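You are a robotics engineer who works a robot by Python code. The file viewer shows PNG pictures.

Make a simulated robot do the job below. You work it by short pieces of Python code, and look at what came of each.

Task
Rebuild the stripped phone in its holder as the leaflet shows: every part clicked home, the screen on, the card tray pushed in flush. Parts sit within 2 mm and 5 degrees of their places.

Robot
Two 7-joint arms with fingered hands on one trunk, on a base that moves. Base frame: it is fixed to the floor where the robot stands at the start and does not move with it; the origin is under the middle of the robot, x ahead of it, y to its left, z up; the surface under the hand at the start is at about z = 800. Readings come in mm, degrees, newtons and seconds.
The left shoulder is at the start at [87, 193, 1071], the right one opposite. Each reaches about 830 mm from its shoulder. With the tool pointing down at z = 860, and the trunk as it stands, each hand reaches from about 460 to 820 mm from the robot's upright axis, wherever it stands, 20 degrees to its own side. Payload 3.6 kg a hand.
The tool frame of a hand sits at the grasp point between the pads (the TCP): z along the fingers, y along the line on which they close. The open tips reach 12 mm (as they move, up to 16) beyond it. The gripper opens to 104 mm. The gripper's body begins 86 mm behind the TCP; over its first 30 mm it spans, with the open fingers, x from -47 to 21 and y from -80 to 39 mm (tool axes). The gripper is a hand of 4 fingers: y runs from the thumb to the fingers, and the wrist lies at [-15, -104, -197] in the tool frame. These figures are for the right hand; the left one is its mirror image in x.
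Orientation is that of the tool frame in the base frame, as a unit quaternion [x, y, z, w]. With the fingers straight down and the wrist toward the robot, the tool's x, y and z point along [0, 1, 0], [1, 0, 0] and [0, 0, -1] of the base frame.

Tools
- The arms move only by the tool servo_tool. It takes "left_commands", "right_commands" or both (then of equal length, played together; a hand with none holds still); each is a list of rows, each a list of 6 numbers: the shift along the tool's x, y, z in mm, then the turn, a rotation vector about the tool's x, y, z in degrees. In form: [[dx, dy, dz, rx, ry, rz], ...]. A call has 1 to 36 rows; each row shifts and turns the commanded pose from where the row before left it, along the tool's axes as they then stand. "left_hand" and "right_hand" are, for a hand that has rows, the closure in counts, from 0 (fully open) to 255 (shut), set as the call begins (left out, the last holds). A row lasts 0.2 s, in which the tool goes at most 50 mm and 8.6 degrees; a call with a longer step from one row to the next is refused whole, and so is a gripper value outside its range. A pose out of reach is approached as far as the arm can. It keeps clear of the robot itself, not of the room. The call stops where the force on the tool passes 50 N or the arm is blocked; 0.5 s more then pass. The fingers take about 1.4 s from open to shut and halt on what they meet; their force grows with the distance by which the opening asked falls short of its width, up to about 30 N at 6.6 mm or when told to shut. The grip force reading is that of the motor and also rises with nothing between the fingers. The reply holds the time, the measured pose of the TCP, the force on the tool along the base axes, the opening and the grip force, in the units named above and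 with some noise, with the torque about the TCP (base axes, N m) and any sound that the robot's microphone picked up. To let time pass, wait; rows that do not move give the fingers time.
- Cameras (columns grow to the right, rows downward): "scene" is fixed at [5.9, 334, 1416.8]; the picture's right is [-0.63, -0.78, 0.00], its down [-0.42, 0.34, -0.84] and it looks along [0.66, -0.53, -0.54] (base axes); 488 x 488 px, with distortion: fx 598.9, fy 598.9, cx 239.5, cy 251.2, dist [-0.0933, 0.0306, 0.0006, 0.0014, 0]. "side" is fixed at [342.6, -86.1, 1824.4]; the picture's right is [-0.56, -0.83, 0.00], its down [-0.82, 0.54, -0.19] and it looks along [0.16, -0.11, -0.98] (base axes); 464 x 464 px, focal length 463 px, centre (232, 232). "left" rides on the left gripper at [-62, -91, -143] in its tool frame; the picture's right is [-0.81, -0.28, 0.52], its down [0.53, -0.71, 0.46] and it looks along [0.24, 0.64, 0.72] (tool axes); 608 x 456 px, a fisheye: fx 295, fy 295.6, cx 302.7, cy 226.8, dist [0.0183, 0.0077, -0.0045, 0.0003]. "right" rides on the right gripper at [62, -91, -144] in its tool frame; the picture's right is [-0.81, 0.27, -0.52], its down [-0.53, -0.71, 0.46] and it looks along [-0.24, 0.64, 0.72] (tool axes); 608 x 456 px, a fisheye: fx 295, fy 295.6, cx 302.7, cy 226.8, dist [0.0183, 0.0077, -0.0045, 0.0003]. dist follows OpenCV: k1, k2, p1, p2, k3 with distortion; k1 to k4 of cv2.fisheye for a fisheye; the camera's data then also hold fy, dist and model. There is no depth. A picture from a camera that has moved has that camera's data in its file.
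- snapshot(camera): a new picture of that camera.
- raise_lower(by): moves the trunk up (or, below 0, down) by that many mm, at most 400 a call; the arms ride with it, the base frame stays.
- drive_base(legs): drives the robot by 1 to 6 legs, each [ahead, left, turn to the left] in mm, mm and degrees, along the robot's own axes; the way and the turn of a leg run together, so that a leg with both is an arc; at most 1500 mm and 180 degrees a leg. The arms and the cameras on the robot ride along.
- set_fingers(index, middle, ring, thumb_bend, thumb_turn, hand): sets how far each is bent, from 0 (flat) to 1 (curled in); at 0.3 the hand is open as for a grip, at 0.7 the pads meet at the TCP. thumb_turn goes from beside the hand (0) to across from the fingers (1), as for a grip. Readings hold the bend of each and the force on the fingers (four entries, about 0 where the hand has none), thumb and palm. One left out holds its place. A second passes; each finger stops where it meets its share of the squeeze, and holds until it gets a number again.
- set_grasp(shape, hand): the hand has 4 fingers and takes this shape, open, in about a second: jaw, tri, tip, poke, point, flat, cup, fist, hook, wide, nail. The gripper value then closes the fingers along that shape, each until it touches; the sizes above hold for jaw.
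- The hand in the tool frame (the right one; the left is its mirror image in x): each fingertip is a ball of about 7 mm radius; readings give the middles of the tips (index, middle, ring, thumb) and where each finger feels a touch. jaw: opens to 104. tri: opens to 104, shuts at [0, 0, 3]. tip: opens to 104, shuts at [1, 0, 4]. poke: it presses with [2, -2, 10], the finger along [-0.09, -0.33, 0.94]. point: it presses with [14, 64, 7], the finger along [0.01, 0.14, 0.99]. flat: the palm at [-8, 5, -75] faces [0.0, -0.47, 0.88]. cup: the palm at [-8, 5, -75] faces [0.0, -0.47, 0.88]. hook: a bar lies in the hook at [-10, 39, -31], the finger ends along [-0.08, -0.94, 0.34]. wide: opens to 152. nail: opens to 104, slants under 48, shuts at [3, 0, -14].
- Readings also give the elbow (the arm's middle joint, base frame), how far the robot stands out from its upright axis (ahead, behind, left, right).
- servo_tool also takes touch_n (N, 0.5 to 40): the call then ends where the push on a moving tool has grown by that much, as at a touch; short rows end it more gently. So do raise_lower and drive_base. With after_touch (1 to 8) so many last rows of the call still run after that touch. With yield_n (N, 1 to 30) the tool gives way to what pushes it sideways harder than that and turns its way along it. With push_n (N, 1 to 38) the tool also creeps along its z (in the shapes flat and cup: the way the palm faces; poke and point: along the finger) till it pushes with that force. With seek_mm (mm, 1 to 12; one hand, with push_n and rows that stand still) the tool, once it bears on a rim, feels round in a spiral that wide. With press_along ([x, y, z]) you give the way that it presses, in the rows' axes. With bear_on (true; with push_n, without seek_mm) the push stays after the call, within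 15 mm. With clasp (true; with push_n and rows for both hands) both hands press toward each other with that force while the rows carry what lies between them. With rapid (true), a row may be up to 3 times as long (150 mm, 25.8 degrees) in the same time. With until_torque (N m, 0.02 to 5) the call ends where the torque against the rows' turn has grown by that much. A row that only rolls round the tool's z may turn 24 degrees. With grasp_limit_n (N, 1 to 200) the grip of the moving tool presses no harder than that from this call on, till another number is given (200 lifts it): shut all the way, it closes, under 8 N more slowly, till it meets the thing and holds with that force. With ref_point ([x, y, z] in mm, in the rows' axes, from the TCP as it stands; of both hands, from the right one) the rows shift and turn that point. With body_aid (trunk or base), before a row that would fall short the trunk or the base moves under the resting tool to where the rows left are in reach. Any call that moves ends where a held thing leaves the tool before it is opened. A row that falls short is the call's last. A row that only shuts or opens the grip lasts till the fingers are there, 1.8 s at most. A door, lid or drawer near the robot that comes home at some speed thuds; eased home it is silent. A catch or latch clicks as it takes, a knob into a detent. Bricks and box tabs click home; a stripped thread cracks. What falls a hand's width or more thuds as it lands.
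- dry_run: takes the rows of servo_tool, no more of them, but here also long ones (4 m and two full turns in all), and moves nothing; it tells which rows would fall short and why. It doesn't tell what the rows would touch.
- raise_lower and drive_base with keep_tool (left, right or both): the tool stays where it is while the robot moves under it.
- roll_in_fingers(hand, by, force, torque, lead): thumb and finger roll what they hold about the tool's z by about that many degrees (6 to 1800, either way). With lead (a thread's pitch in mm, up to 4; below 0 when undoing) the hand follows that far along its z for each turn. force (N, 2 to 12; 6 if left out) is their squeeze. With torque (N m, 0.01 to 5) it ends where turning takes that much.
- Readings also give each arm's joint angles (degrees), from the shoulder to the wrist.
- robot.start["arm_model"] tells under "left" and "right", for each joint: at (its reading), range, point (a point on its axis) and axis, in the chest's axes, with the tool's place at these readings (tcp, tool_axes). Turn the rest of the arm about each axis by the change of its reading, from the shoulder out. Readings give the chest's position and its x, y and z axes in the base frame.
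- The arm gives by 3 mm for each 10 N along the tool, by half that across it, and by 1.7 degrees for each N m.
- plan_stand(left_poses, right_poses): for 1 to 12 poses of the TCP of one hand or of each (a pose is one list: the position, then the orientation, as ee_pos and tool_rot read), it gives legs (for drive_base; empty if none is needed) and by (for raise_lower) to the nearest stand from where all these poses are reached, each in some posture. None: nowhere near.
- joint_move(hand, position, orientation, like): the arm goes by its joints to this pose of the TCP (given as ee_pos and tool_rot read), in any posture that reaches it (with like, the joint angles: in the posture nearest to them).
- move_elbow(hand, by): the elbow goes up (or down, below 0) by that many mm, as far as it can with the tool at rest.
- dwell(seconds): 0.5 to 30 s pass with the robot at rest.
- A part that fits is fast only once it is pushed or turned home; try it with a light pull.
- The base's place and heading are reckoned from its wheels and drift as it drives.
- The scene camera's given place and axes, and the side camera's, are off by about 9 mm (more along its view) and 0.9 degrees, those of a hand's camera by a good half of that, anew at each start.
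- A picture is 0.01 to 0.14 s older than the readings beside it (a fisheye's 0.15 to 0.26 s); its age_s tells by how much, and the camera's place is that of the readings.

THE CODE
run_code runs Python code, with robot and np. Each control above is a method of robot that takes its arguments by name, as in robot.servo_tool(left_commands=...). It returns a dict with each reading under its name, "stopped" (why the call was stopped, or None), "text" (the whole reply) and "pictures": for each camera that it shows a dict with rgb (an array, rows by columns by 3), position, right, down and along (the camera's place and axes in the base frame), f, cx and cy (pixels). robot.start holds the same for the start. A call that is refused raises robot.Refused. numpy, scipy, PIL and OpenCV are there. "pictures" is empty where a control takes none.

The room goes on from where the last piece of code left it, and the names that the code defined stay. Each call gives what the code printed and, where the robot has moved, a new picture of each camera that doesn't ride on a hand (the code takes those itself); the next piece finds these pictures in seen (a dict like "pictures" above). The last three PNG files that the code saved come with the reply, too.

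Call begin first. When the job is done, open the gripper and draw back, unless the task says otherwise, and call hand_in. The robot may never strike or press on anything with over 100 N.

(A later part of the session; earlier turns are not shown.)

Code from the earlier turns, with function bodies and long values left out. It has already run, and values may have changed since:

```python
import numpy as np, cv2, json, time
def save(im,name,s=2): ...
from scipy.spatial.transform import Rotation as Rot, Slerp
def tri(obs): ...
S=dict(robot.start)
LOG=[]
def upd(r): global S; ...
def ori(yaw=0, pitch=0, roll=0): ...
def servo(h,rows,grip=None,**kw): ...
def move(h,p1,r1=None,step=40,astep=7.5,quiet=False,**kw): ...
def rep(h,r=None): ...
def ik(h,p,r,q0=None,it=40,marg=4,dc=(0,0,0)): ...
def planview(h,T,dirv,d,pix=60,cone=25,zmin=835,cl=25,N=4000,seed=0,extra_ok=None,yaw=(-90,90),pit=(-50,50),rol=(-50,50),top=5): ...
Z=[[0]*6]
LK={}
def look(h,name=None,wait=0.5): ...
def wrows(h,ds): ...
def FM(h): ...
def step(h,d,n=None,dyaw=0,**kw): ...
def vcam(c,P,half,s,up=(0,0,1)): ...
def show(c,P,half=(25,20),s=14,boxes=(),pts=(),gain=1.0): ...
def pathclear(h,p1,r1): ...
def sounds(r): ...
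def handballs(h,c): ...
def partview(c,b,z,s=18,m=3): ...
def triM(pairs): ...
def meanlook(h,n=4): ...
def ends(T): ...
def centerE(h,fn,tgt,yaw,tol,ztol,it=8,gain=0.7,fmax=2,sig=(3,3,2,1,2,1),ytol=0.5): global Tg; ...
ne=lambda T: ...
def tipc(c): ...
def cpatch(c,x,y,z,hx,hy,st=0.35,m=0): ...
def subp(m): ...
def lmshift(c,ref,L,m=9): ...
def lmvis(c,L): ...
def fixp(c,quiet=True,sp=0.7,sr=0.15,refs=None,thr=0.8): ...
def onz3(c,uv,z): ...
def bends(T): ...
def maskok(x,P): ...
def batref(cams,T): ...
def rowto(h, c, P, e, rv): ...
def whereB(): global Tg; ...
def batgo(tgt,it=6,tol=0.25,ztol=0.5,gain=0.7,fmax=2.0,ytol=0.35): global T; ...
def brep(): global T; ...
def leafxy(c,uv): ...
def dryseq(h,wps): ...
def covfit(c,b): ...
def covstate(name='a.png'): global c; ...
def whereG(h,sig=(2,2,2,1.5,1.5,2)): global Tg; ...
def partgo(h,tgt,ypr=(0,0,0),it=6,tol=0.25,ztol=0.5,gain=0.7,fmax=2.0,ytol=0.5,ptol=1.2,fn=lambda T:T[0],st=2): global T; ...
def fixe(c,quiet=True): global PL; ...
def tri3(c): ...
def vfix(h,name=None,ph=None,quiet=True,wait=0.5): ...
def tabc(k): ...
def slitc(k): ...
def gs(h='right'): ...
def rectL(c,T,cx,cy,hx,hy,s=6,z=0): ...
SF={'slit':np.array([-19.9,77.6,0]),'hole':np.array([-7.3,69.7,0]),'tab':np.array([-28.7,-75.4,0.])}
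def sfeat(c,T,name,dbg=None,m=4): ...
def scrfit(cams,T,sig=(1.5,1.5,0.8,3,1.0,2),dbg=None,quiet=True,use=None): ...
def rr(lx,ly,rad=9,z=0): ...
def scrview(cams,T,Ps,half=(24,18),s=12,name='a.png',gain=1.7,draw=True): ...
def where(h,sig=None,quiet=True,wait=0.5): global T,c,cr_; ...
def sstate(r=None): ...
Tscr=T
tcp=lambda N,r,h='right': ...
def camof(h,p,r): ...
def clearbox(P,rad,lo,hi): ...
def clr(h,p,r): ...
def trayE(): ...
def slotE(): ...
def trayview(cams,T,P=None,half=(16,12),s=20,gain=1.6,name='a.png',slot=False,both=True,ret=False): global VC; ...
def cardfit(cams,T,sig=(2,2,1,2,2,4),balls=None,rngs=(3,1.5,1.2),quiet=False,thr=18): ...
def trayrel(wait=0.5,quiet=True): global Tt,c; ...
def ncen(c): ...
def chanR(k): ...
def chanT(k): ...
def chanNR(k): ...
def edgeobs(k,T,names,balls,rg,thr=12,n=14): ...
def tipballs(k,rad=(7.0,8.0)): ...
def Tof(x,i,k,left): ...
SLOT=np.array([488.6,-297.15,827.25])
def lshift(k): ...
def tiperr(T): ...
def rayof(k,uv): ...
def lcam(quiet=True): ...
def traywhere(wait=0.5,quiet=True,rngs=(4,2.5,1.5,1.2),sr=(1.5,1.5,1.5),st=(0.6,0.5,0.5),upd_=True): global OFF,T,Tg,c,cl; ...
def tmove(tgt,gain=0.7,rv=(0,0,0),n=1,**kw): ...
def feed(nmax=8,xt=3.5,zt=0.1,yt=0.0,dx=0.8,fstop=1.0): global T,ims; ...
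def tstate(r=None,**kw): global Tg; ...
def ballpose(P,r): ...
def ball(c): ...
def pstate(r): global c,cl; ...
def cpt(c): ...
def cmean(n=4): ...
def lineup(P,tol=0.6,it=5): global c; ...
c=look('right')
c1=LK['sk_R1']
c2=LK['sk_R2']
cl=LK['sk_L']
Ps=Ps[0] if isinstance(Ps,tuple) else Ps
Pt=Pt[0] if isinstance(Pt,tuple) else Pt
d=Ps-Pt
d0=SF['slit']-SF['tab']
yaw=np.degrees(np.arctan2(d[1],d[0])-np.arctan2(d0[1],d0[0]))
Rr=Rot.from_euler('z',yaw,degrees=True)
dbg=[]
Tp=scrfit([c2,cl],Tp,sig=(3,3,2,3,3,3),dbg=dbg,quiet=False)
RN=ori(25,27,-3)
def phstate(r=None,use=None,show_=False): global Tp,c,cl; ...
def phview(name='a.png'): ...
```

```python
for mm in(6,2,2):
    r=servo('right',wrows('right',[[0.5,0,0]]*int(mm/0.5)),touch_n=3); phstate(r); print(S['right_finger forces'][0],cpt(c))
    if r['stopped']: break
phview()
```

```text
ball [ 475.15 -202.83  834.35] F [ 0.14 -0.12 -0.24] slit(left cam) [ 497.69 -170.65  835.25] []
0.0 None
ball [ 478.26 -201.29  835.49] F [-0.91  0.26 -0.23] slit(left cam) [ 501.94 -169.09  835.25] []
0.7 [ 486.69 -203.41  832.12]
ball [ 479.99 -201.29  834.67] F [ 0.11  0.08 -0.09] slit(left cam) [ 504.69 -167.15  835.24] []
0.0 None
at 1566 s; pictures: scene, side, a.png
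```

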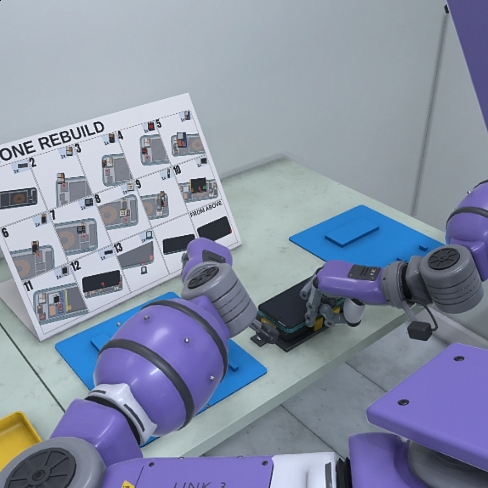

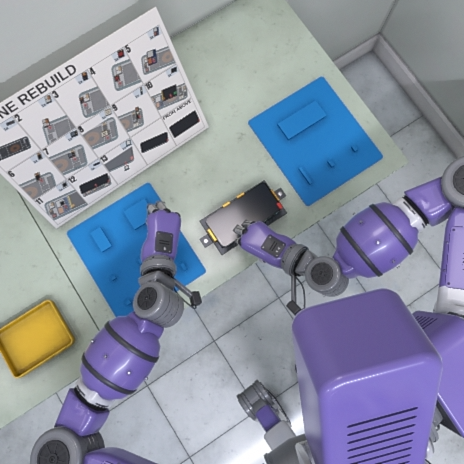

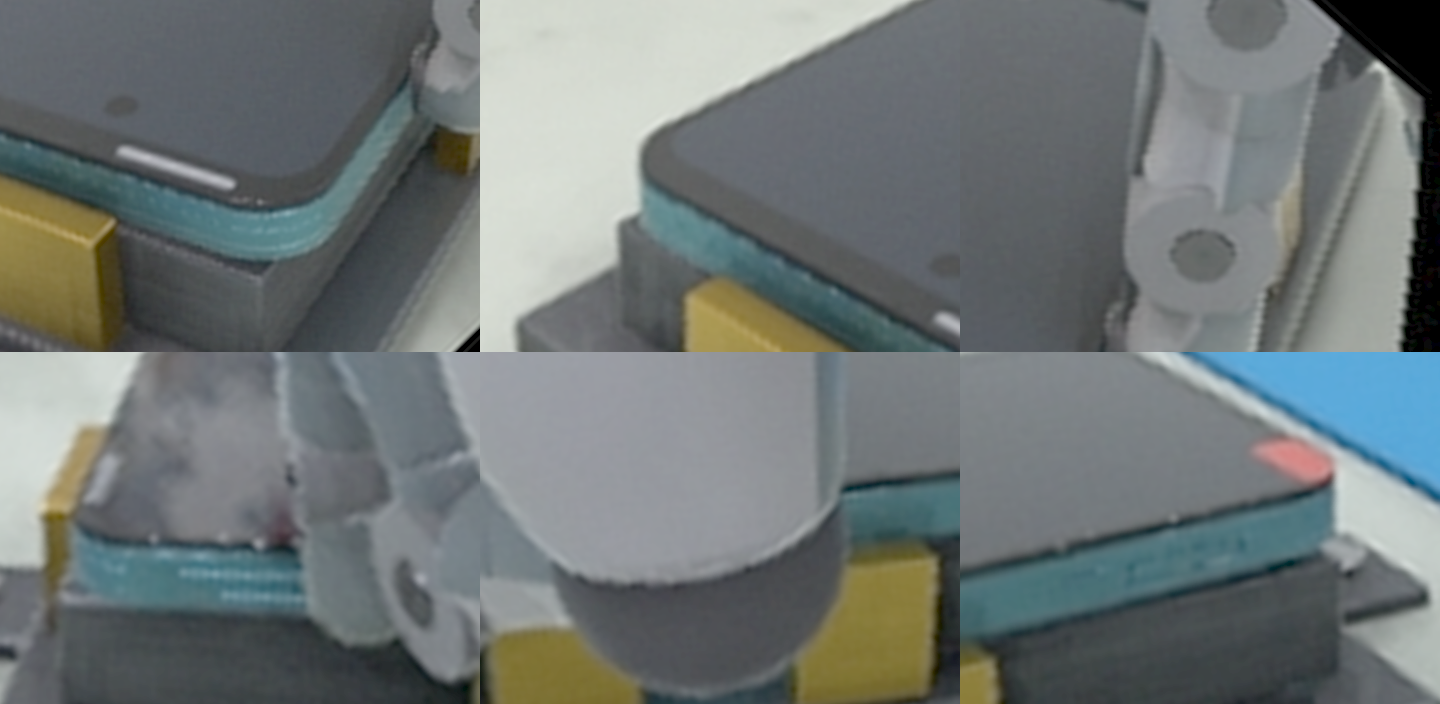

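```python
ims=[]
for i in range(4):
    r=servo('right',wrows('right',[[0.5,0,-0.25]]*2),touch_n=2.5); phstate(r); print(S['right_finger forces'][0],cpt(c))
    s_=Tp[0]+Tp[1].apply(SF['slit'])
    if r['stopped'] or FM('right')[0]<-1.8 or s_[1]>-165.5: break
phview()
```

```text
ball [ 479.98 -201.24  834.64] F [0.47 0.45 0.25] slit(left cam) [ 504.65 -167.14  835.24] []
0.1 None
ball [ 481.81 -201.97  832.47] F [-0.19  0.06  0.05] slit(left cam) [ 505.25 -164.61  835.22] []
0.3 [ 489.58 -203.96  831.73]
at 1568 s; pictures: scene, side, a.png
```

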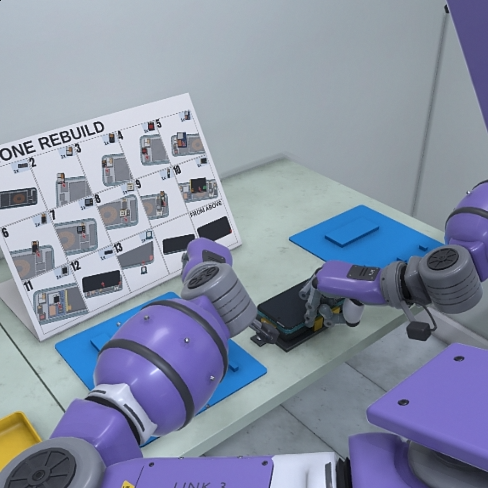

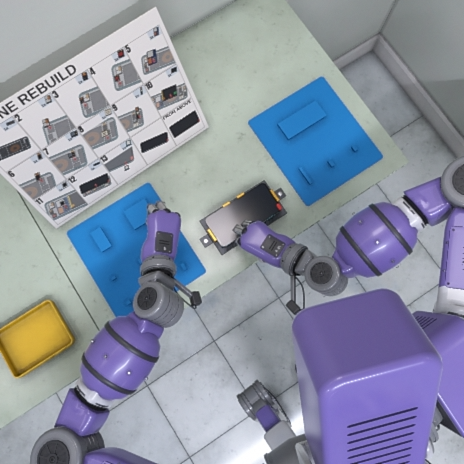

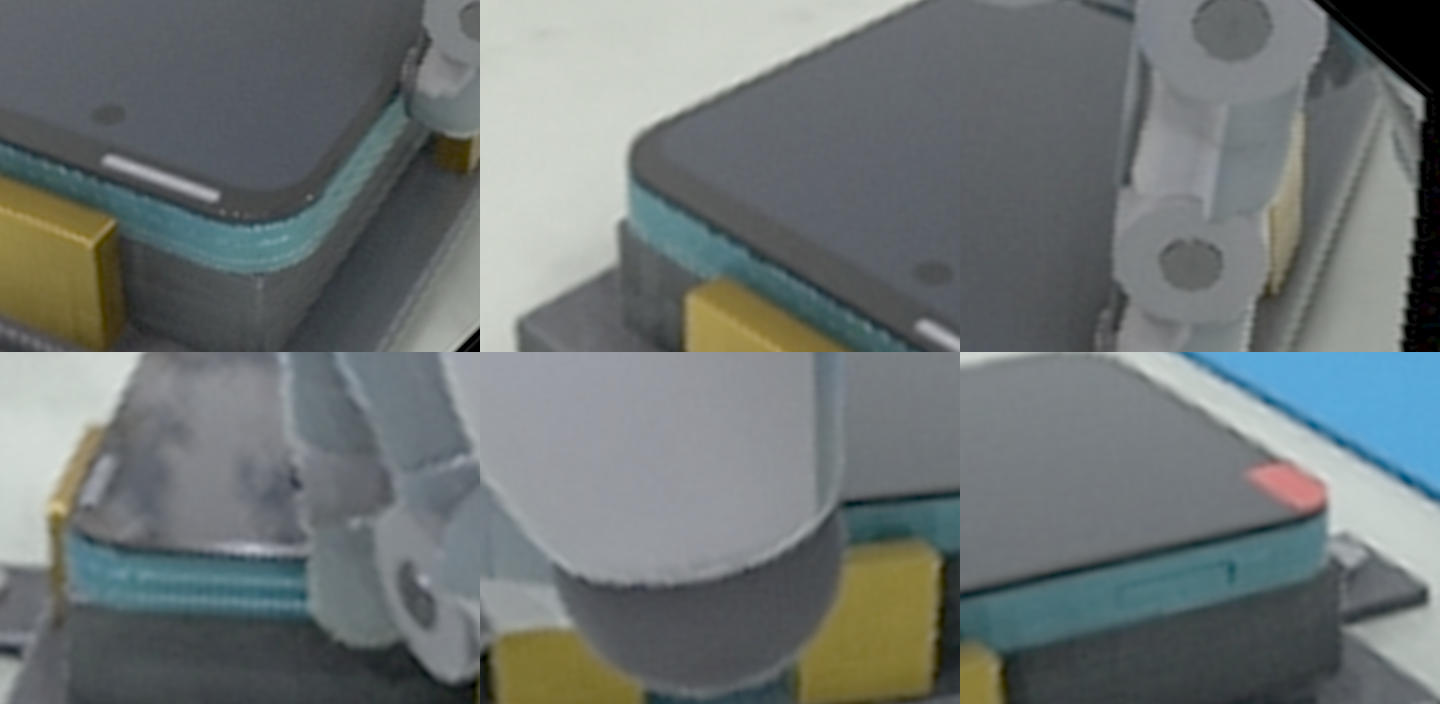

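```python
step('right',[-8,0,0],n=3); step('right',[0,0,35])
p,r=np.array([524.5,-245,862.]),ori(0,0,0); move('right',p+[0,0,10],r,quiet=True); move('right',p,r,step=5,touch_n=3,quiet=True)
c2=vfix('right','re_R2',ph=True,quiet=False); cl=vfix('left','re_L',ph=True,quiet=False,wait=0)
Tp=scrfit([c2,cl],Tscr,sig=(3,3,2,3,1,3),quiet=False); print('before',Tscr[0],Tscr[1].as_euler('ZYX',degrees=True))
scrview([c2,cl],Tp,[[497,-172,833],[556,-172,833],[497,-316,833]],half=(22,22),s=11)
p,r=np.array([648,-340,890.]),ori(54,26,-20); move('right',p,r,quiet=True)
c1=look('right','re_R1')
save(np.vstack([np.hstack([show(k,P,(30,20),12,gain=1.8) for P in([505,-322,828],[550,-322,828])]) for k in(LK['after_cov_R'],c1)]),'b.png',1)
```

```text
fixp right [ 0.23 -0.46 -0.43 -0.16  0.03  0.09] ['tabL', 'clampL', 'clampN1', 'baseNL', 'baseNR'] res [0.03 0.14 0.06 0.02 0.02]
fixp left [-0.12 -0.9   0.56 -0.19 -0.02  0.16] ['tabL', 'clampL', 'clampN1', 'baseFL', 'clampN2'] res [0.08 0.27 0.12 0.1  0.06]
scr [ 526.53 -243.57  833.18] ypr [0.35 0.04 0.22] res [ 0.1 -0.7  0.3  0.   0.   0.   0.6 -0.2 -0.1  0.2  0.1  0.1  0.  -0.  -0.   0.1]
before [ 526.26 -243.85  833.17] [-0.08  0.04  0.26]
at 1576 s; pictures: scene, side, a.png, b.png
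```

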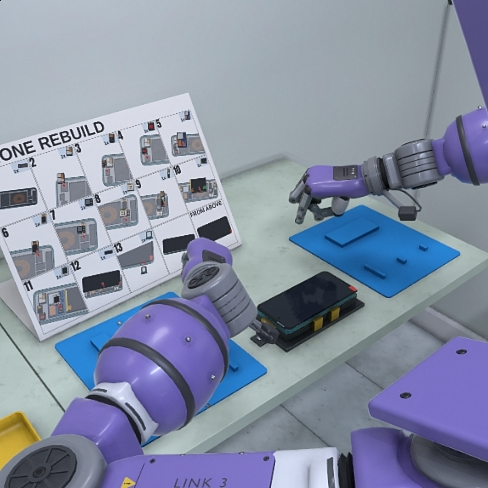

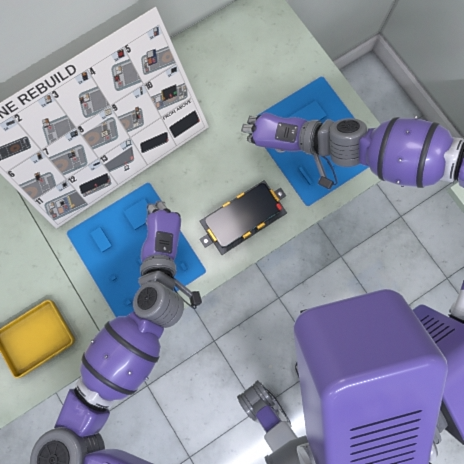

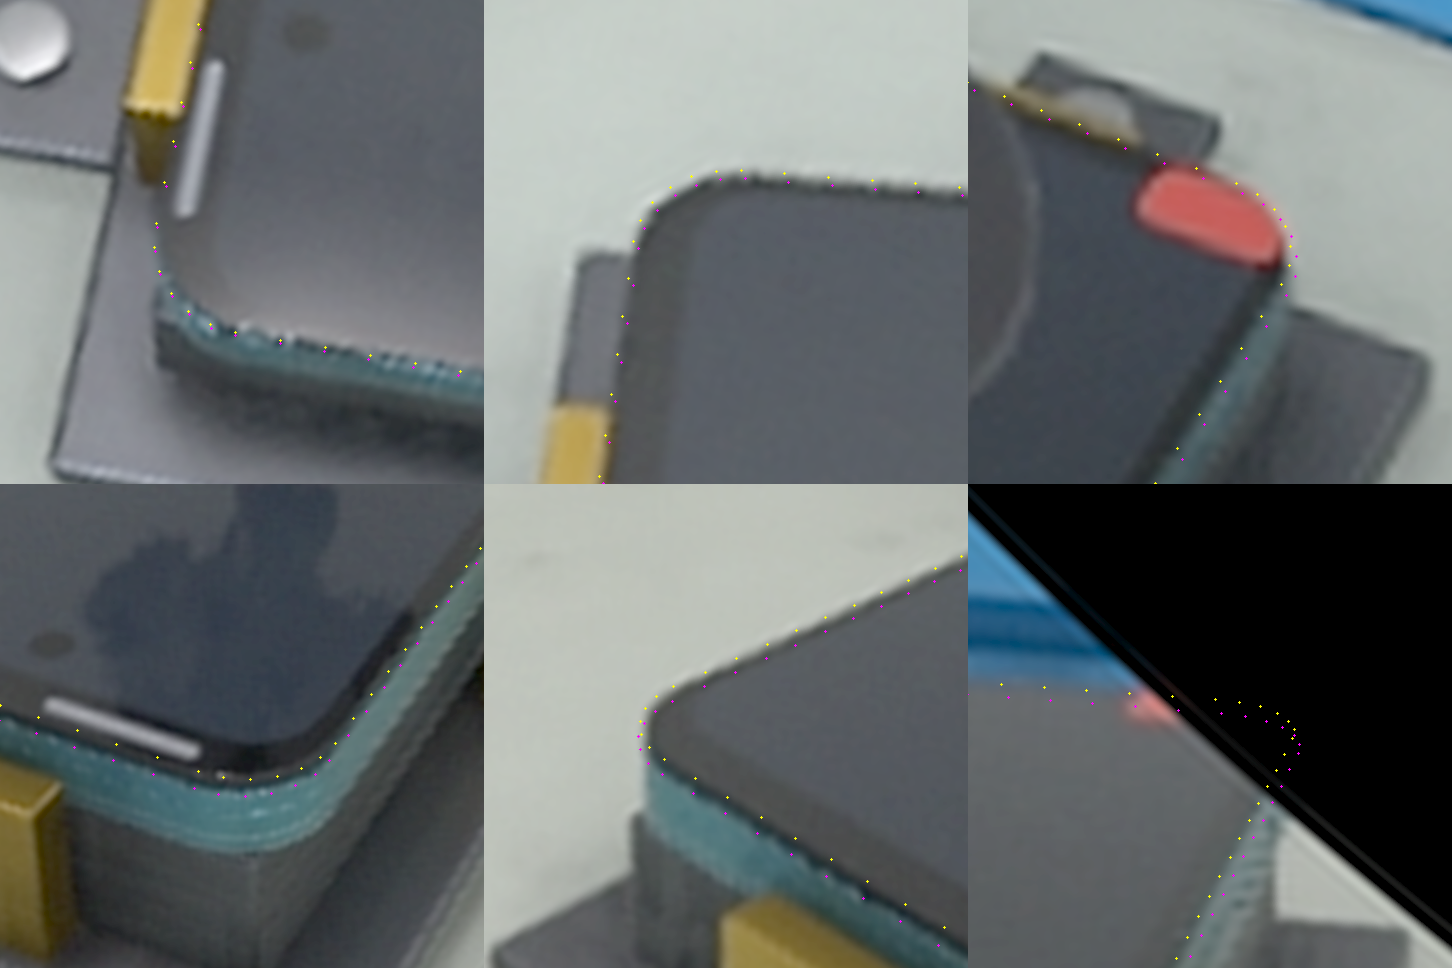

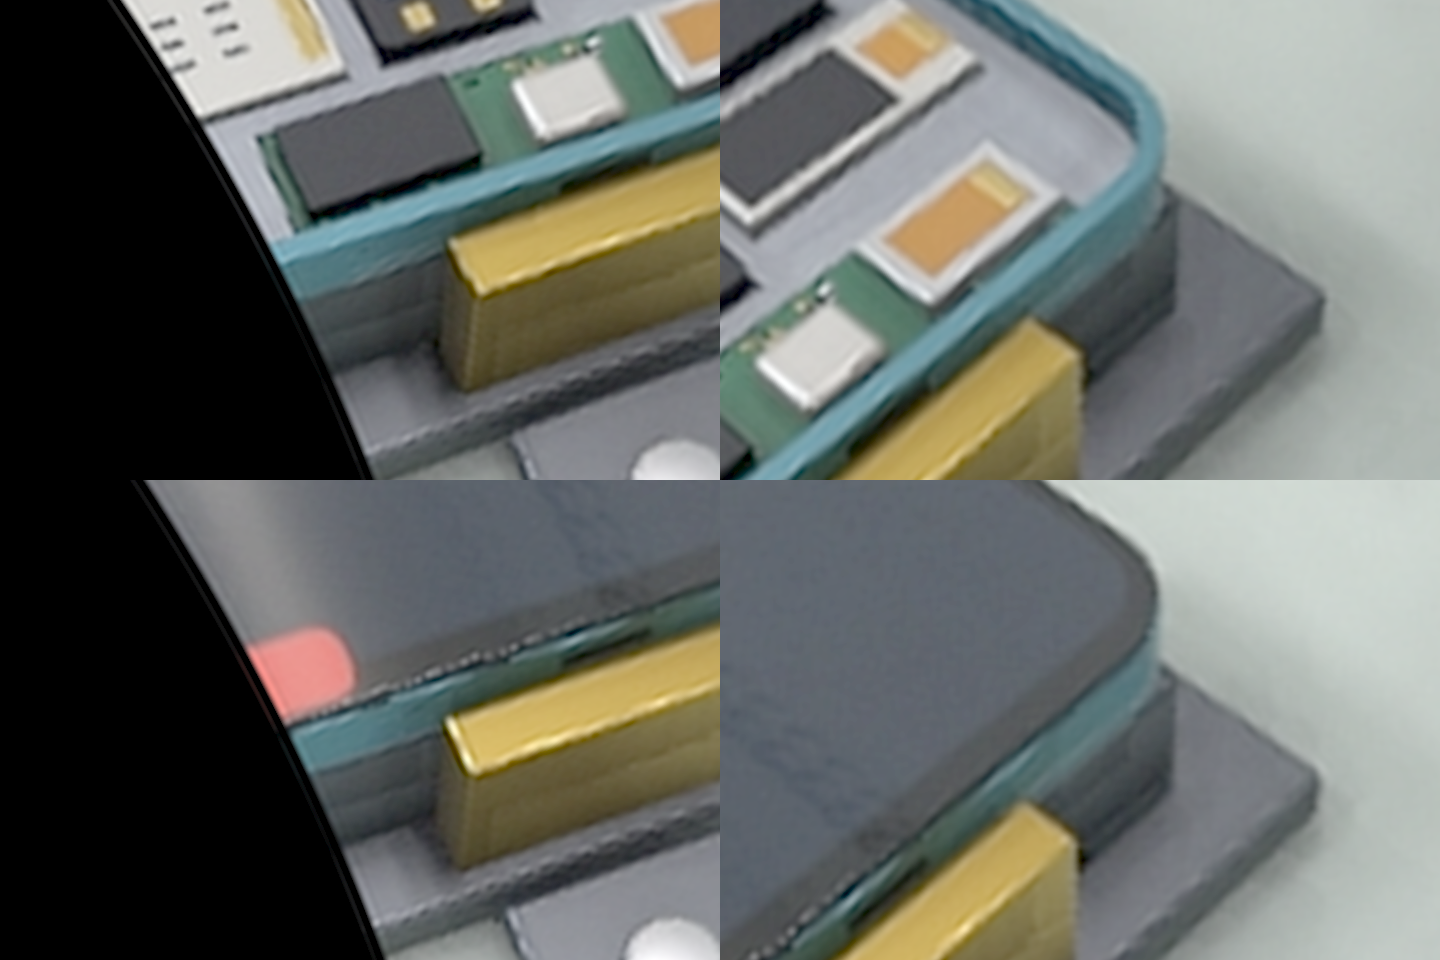

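```python
okb=lambda P,rad:clearbox(P,rad,[482,-331,800],[571,-157,837])>12 and clearbox(P,rad,[400,-700,700],[1000,700,811.5])>10
VV={}
for nm,dv,d in(('front',[1,0,-0.25],95),('right',[0.5,1,-0.35],100),('graze',[0.22,0.2,-1],115)):
    print(nm); VV[nm]=planview('right',SLOT,dv,d,pix=25,cone=10,zmin=822,top=2,pit=(-30,90),rol=(-75,30),yaw=(-30,140),N=12000,extra_ok=okb)
    for p,r in VV[nm]: print('  cam',camof('right',p,r),clr('right',p,r),pathclear('right',p,r))
```

```text
front
[ 577.44 -279.16  903.85] [ 65.  46. -56.] [168. 379.] 3 [-40. 129.  35. 126. 130.  68. -77.]
[ 581.17 -304.1   878.79] [ 57.  28. -60.] [185. 282.] 1 [-31. 141.  26. 129. 154.  77. -91.]
  cam [ 397.54 -294.5   854.19] {'table': 18, 'phone': 16, 'leaf': 193} (78, (104, 830), 'every row is in reach')
  cam [ 396.34 -296.02  849.86] {'table': 12, 'phone': 14, 'leaf': 165} (83, (104, 824), 'every row is in reach')
right
[ 620.73 -317.27  878.5 ] [ 65.  48. -34.] [ 63. 186.] 6 [-59. 114.  65. 105.  90.  27. -30.]
[ 625.62 -340.04  861.64] [ 63.  27. -46.] [117.  81.] 9 [-30. 126.  30. 112. 133.  34. -72.]
  cam [ 443.99 -377.87  865.91] {'table': 12, 'phone': 26, 'leaf': 145} (115, (104, 823), 'every row is in reach')
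  cam [ 441.79 -374.84  869.34] {'table': 12, 'phone': 36, 'leaf': 122} (117, (104, 823), 'every row is in reach')
graze
[ 625.99 -254.47  857.93] [ 58.  21. -17.] [ 49. 377.] 3 [-35. 133.  49. 102.  40.  -6.  44.]
[ 634.37 -306.85  861.4 ] [ 43.  19. -21.] [ 29. 337.] 3 [-47. 124.  68. 108.  33. -30.  45.]
  cam [ 468.14 -314.07  939.14] {'table': 14, 'phone': 16, 'leaf': 100} (39, (100, 825), 'every row is in reach')
  cam [ 463.77 -313.48  938.34] {'table': 19, 'phone': 18, 'leaf': 91} (96, (91, 830), 'every row is in reach')
at 1576 s; pictures: scene, side
```

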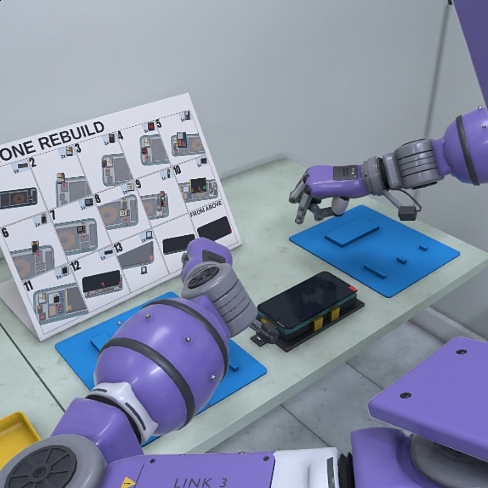

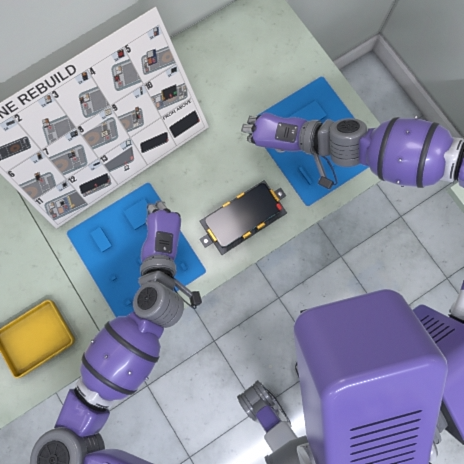

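```python
def viewat(p,r,name):
    step('right',[0,0,30]); move('right',p+[0,0,35],r,quiet=True,astep=6); res=move('right',p,r,step=8,touch_n=3,quiet=True)
    k=look('right',name); print(name,k['position'],res['stopped'],S['right_joint angles']); return k
kg=viewat(*VV['graze'][1],'tr_graze')
kr_=viewat(VV['right'][0][0]+[0,0,3],VV['right'][0][1],'tr_right')
kf=viewat(np.array([570.4,-351.1,878]),ori(36.8,43.3,-47.1),'tr_front')
def upv(k,P,half,s,up):
    v=vcam(k,P,half,s,up); return v
save(np.vstack([show(kf,SLOT,(16,5),40,gain=1.6),show(kr_,SLOT,(16,6),40,gain=1.6),show(kg,SLOT,(16,12),40,gain=1.6)]),'a.png',1)
```

```text
tr_graze [ 464.06 -313.83  938.78] None [-40.0, 126.6, 57.3, 108.3, 27.7, -27.0, 54.9]
tr_right [ 444.9  -379.39  868.69] None [-62.3, 113.6, 69.9, 104.9, -93.4, -24.3, 152.0]
tr_front [ 392.   -293.91  852.87] None [-52.0, 122.2, 49.1, 130.2, -31.8, -79.8, 87.9]
at 1590 s; pictures: scene, side, a.png
```

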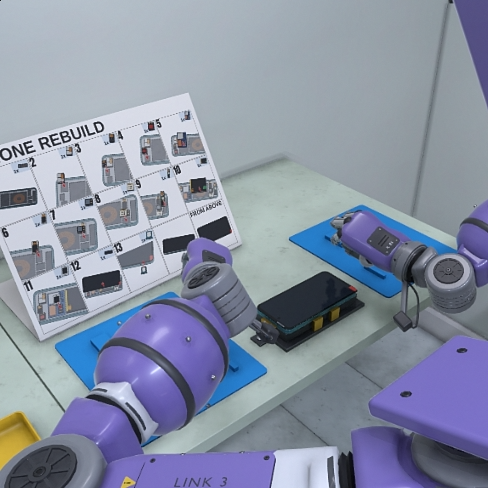

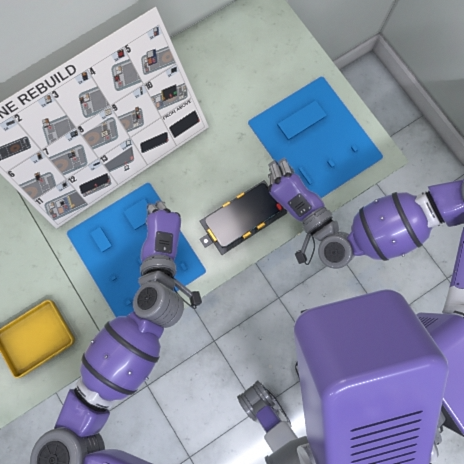

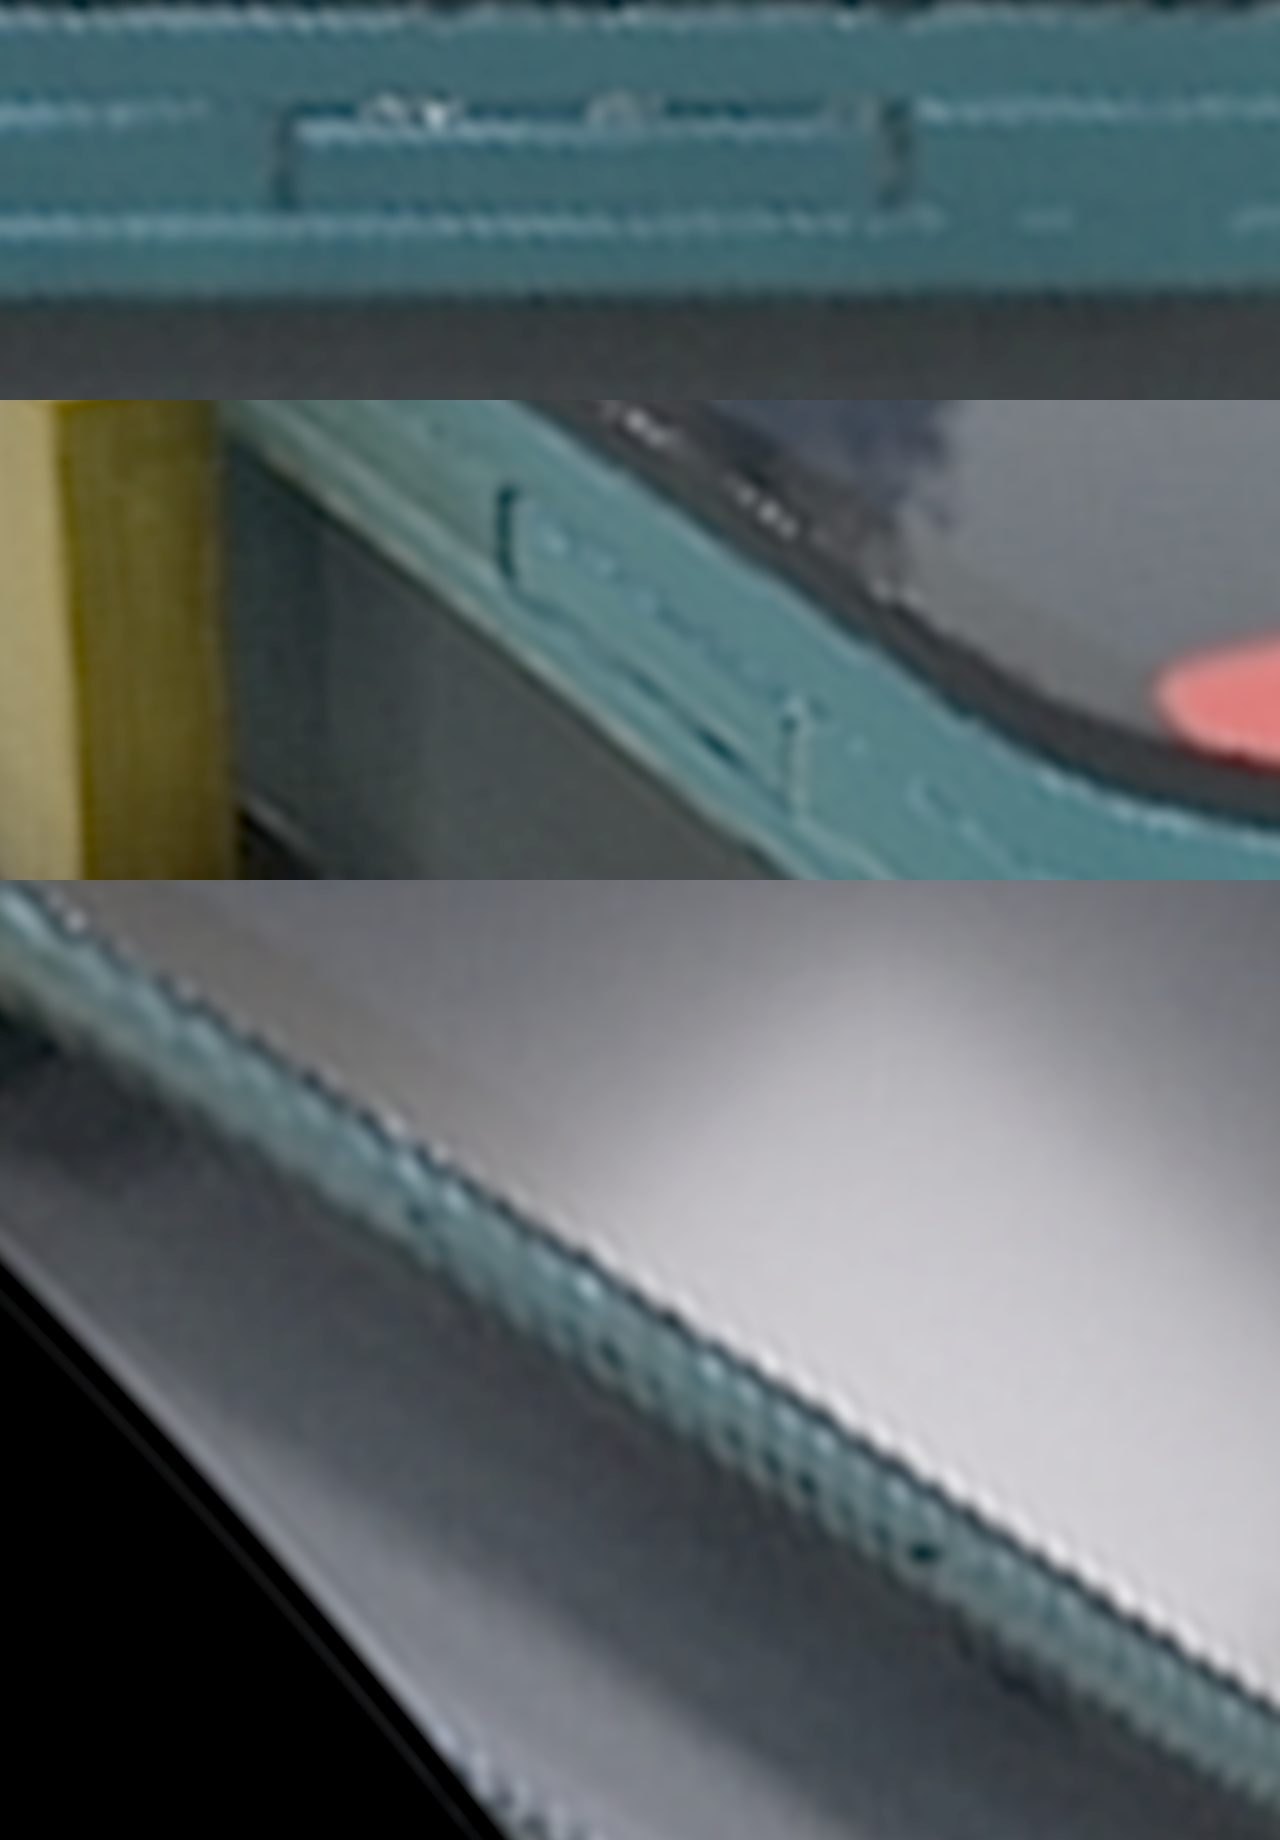

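```python
step('right',[0,-10,70]); step('left',[-10,10,70])
rR=ori(15,15,0); pR=np.array([490,-470,980.]); rL=ori(-15,15,0); pL=np.array([490,130,980.])
print(pathclear('right',pR,rR),pathclear('left',pL,rL))
move('right',pR,rR,astep=6); move('left',pL,rL,astep=6)
for h in('right','left'):
    upd(robot.set_grasp(shape='jaw',hand=h)); servo(h,Z*3,grip=0)
upd(robot.dwell(seconds=3))
rep('right'); rep('left')
print([L['time'] for L in LOG if 'heard' in L['text']])
sc=robot.snapshot(camera='scene')['pictures']['scene']['rgb']; sd=robot.snapshot(camera='side')['pictures']['side']['rgb']
s0=robot.start['pictures']
save(np.vstack([np.hstack([s0['scene']['rgb'],sc]),np.hstack([cv2.resize(s0['side']['rgb'],(488,488)),cv2.resize(sd,(488,488))])]),'a.png',1)
save(cv2.resize(sc[250:370,235:385],None,fx=7,fy=7,interpolation=cv2.INTER_CUBIC),'b.png',1)
```

```text
(160, (217, 897), 'every row is in reach') (160, (172, 912), 'every row is in reach')
right t 1595.7 p [ 489.4 -471.4  982.4] ypr [15.4 15.2 -0.2] F [-0.1, 0.6, -0.1] w 0.0 g 0.0 stop None ["right joints allow a turn about the tool's z of: [140.0, -190.0]"]
left t 1597.6 p [489.1 130.7 979.8] ypr [-14.7  15.2   0.3] F [0.7, -0.7, -0.2] w 0.0 g 0.0 stop None ["left joints allow a turn about the tool's z of: [200.0, -130.0]"]
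right t 1604.4 p [ 489.7 -471.   982.2] ypr [15.3 15.  -0.3] F [-0.1, 0.2, 0.1] w 102.8 g 0.1 stop None 
left t 1604.4 p [489.3 130.5 979.6] ypr [-14.7  14.9   0.4] F [-0.2, 0.3, -0.2] w 102.4 g 0.1 stop None 
[278.7, 397.9, 488.7, 558.9, 621.1, 721.0, 799.0, 912.0, 1036.3, 1178.0, 1286.0]
at 1604 s; pictures: scene, side, a.png, b.png
```

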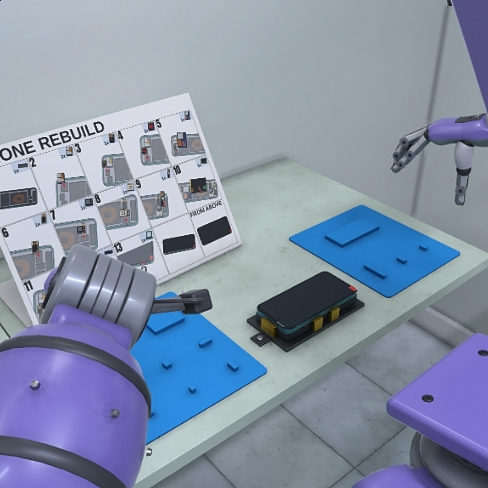

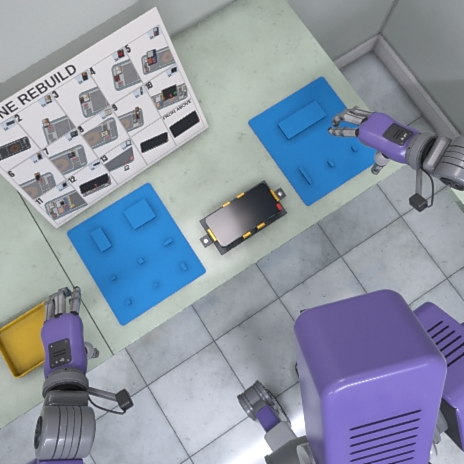

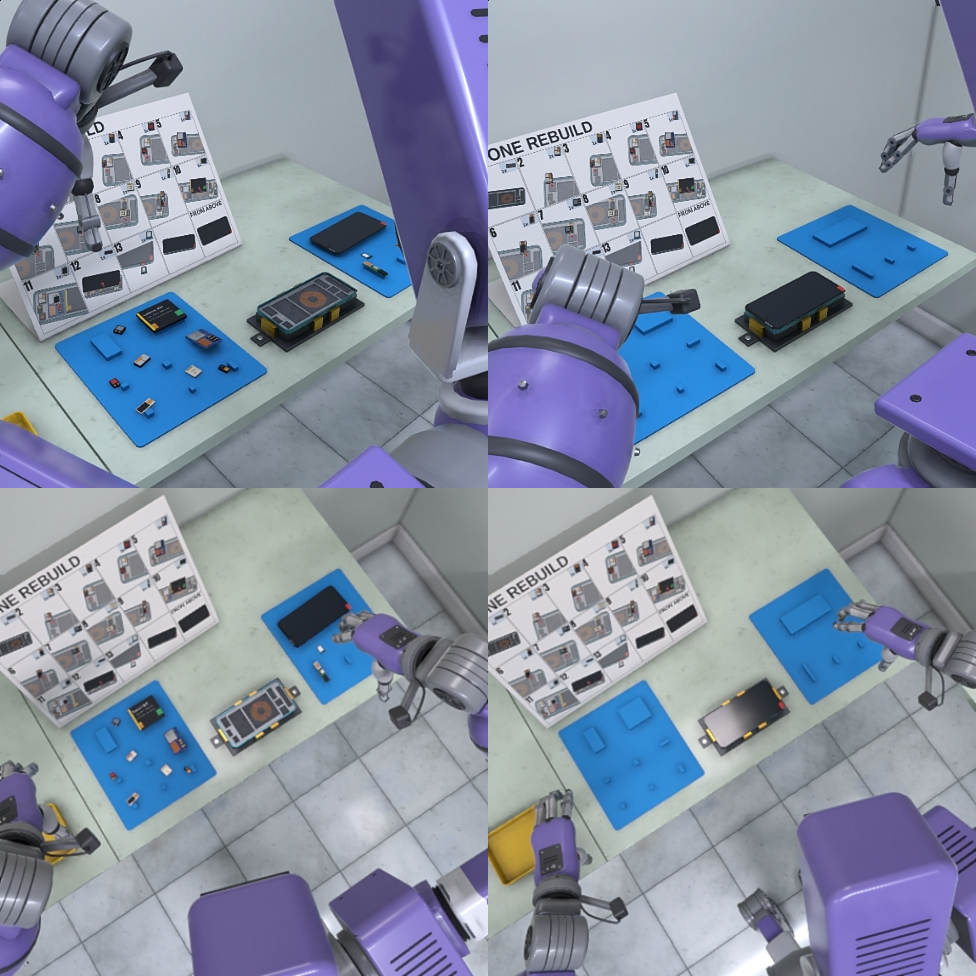

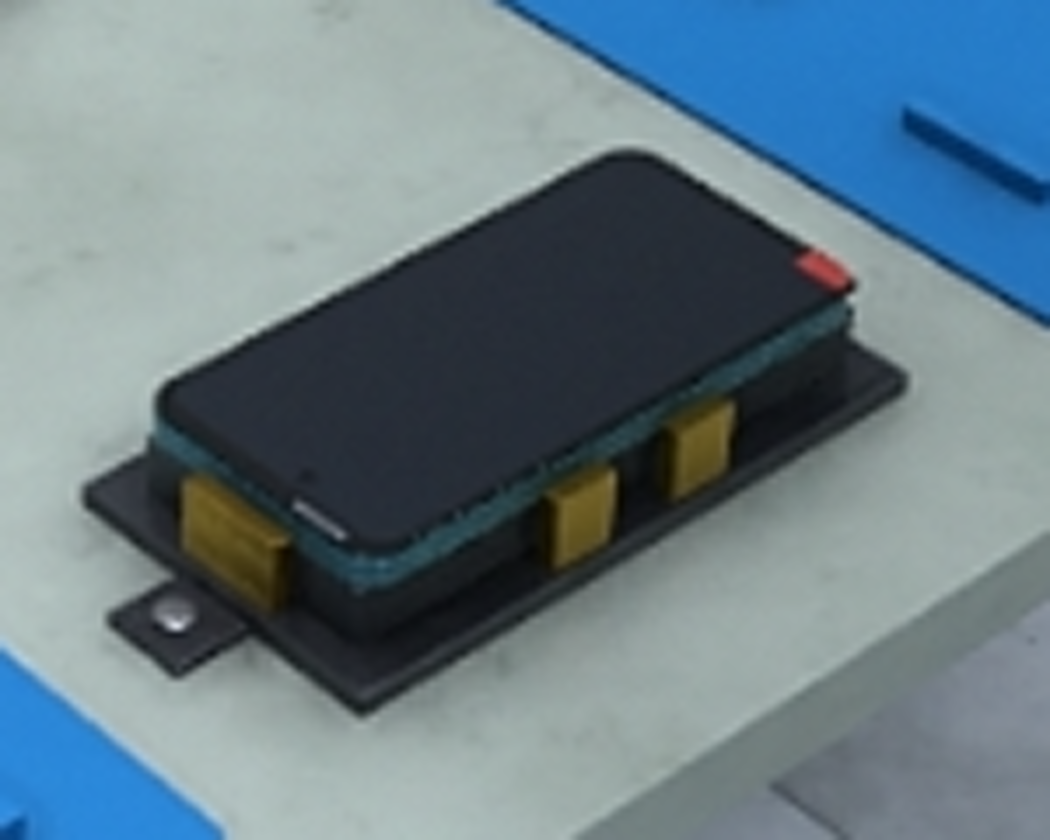

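```python
upd(robot.set_grasp(shape='poke',hand='right'))
p,r=np.array([570.4,-351.1,885]),ori(36.8,43.3,-47.1)
print(pathclear('right',p+[0,0,45],r))
move('right',p+[0,0,45],r,quiet=True,astep=6); move('right',p,r,step=8,touch_n=3)
k=look('right','fin_front')
save(k['rgb'],'b.png',2)
save(np.vstack([show(kk,[488.6,-297,829],(36,12),18,gain=1.6) for kk in(LK['tr_front'],k)]),'a.png',1)
```

```text
(375, (204, 878), 'every row is in reach')
right t 1610.4 p [ 570.1 -350.   886.1] ypr [ 37.   43.6 -47.3] F [-0.2, -0.4, 0.1] w 0.1 g 0.0 stop None ["right joints allow a turn about the tool's z of: [40.0, -90.0]"]
at 1611 s; pictures: scene, side, b.png, a.png
```

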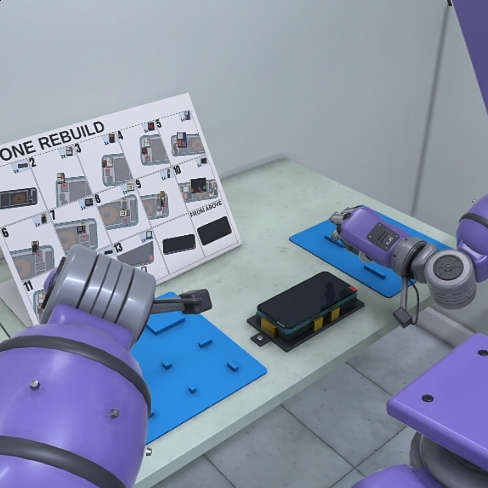

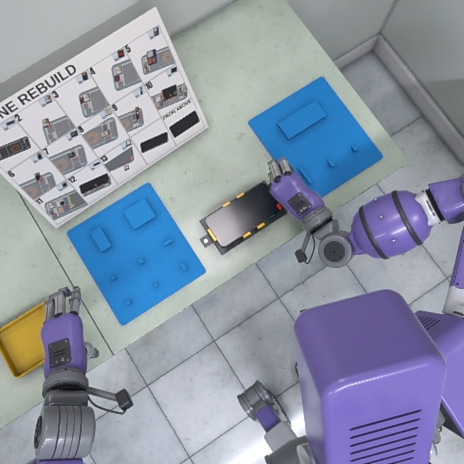

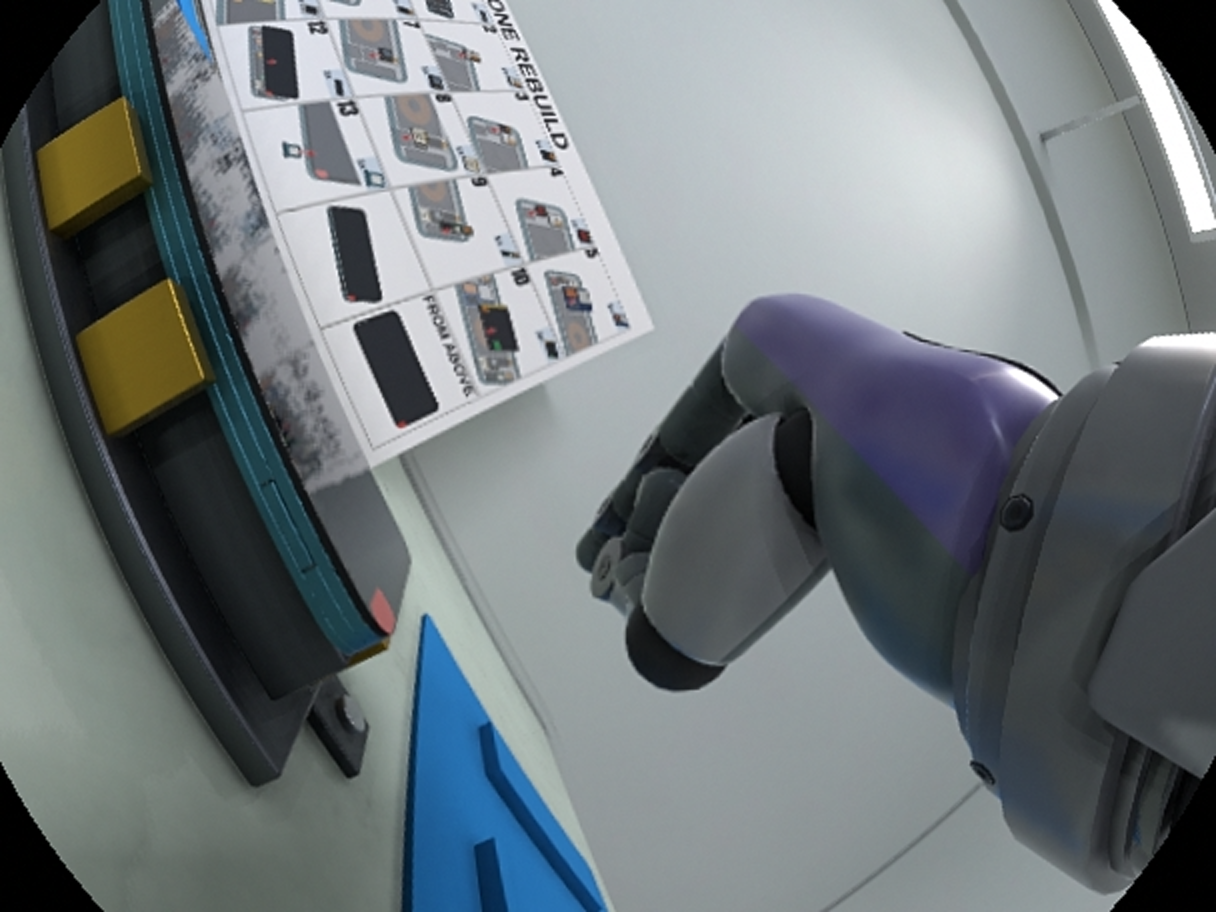

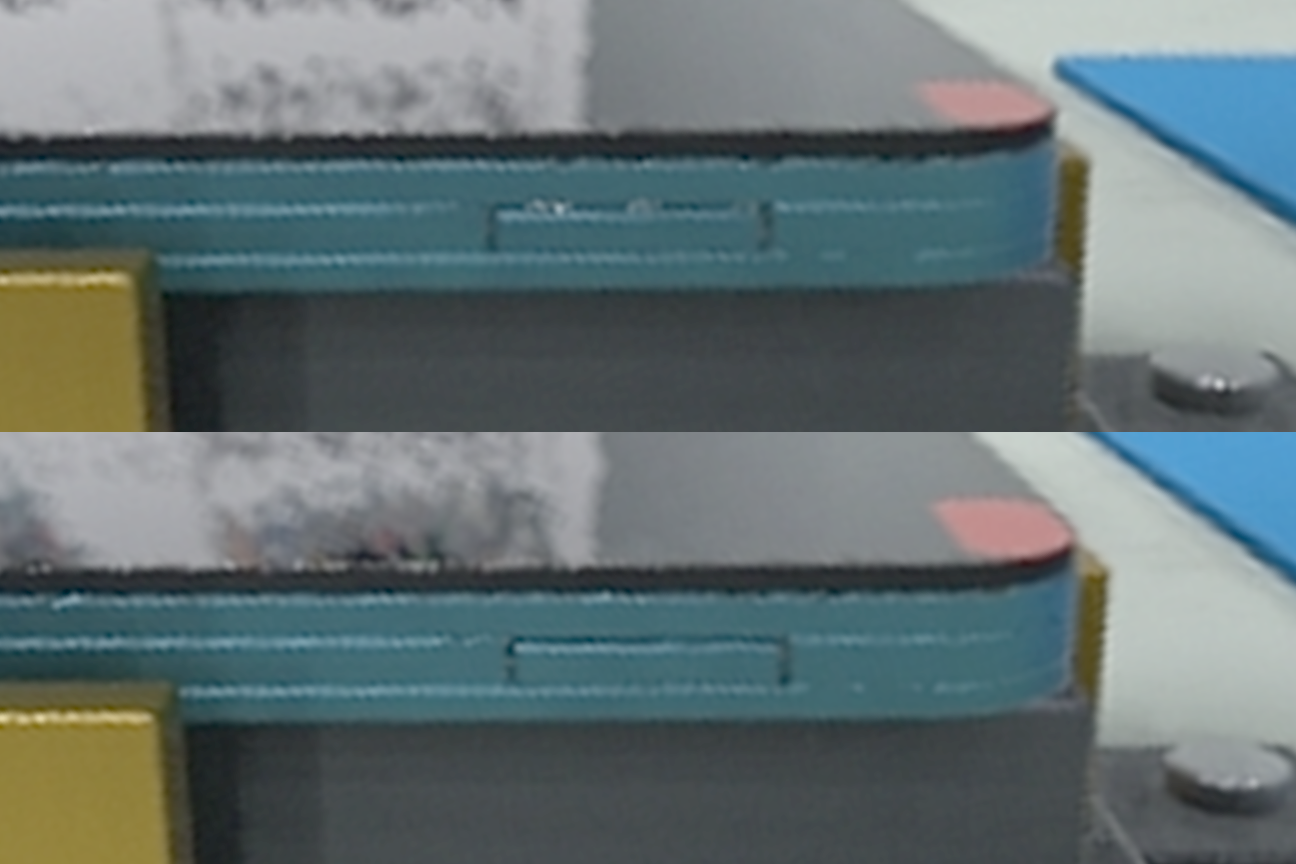

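```python
step('right',[0,-10,70]); move('right',pR,rR,astep=6,quiet=True)
upd(robot.set_grasp(shape='jaw',hand='right')); servo('right',Z*3,grip=0)
upd(robot.dwell(seconds=2)); rep('right'); rep('left')
```

```text
right t 1618.9 p [ 489.4 -469.6  980.8] ypr [15.  15.  -0.2] F [-0.2, 0.2, 0.2] w 95.9 g 0.1 stop None 
left t 1618.9 p [489.  130.3 978.5] ypr [-14.7  14.9   0.4] F [-0.2, -0.1, -1.0] w 102.4 g 0.0 stop None
at 1619 s; pictures: scene, side
```

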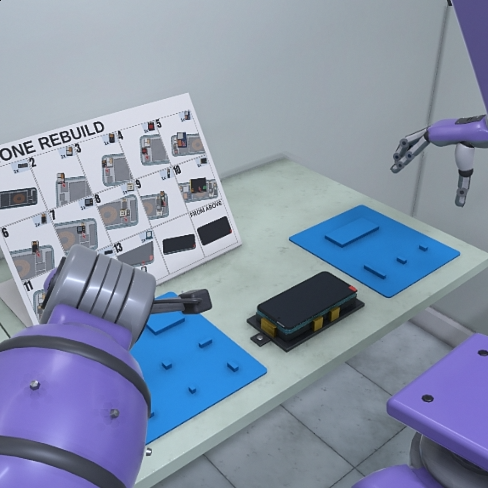

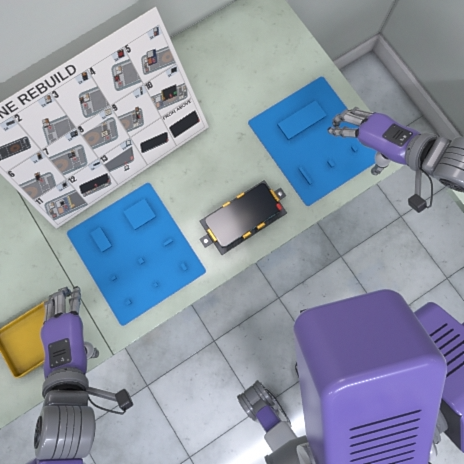

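Request:
hand_in()

```text
Handed in.
```

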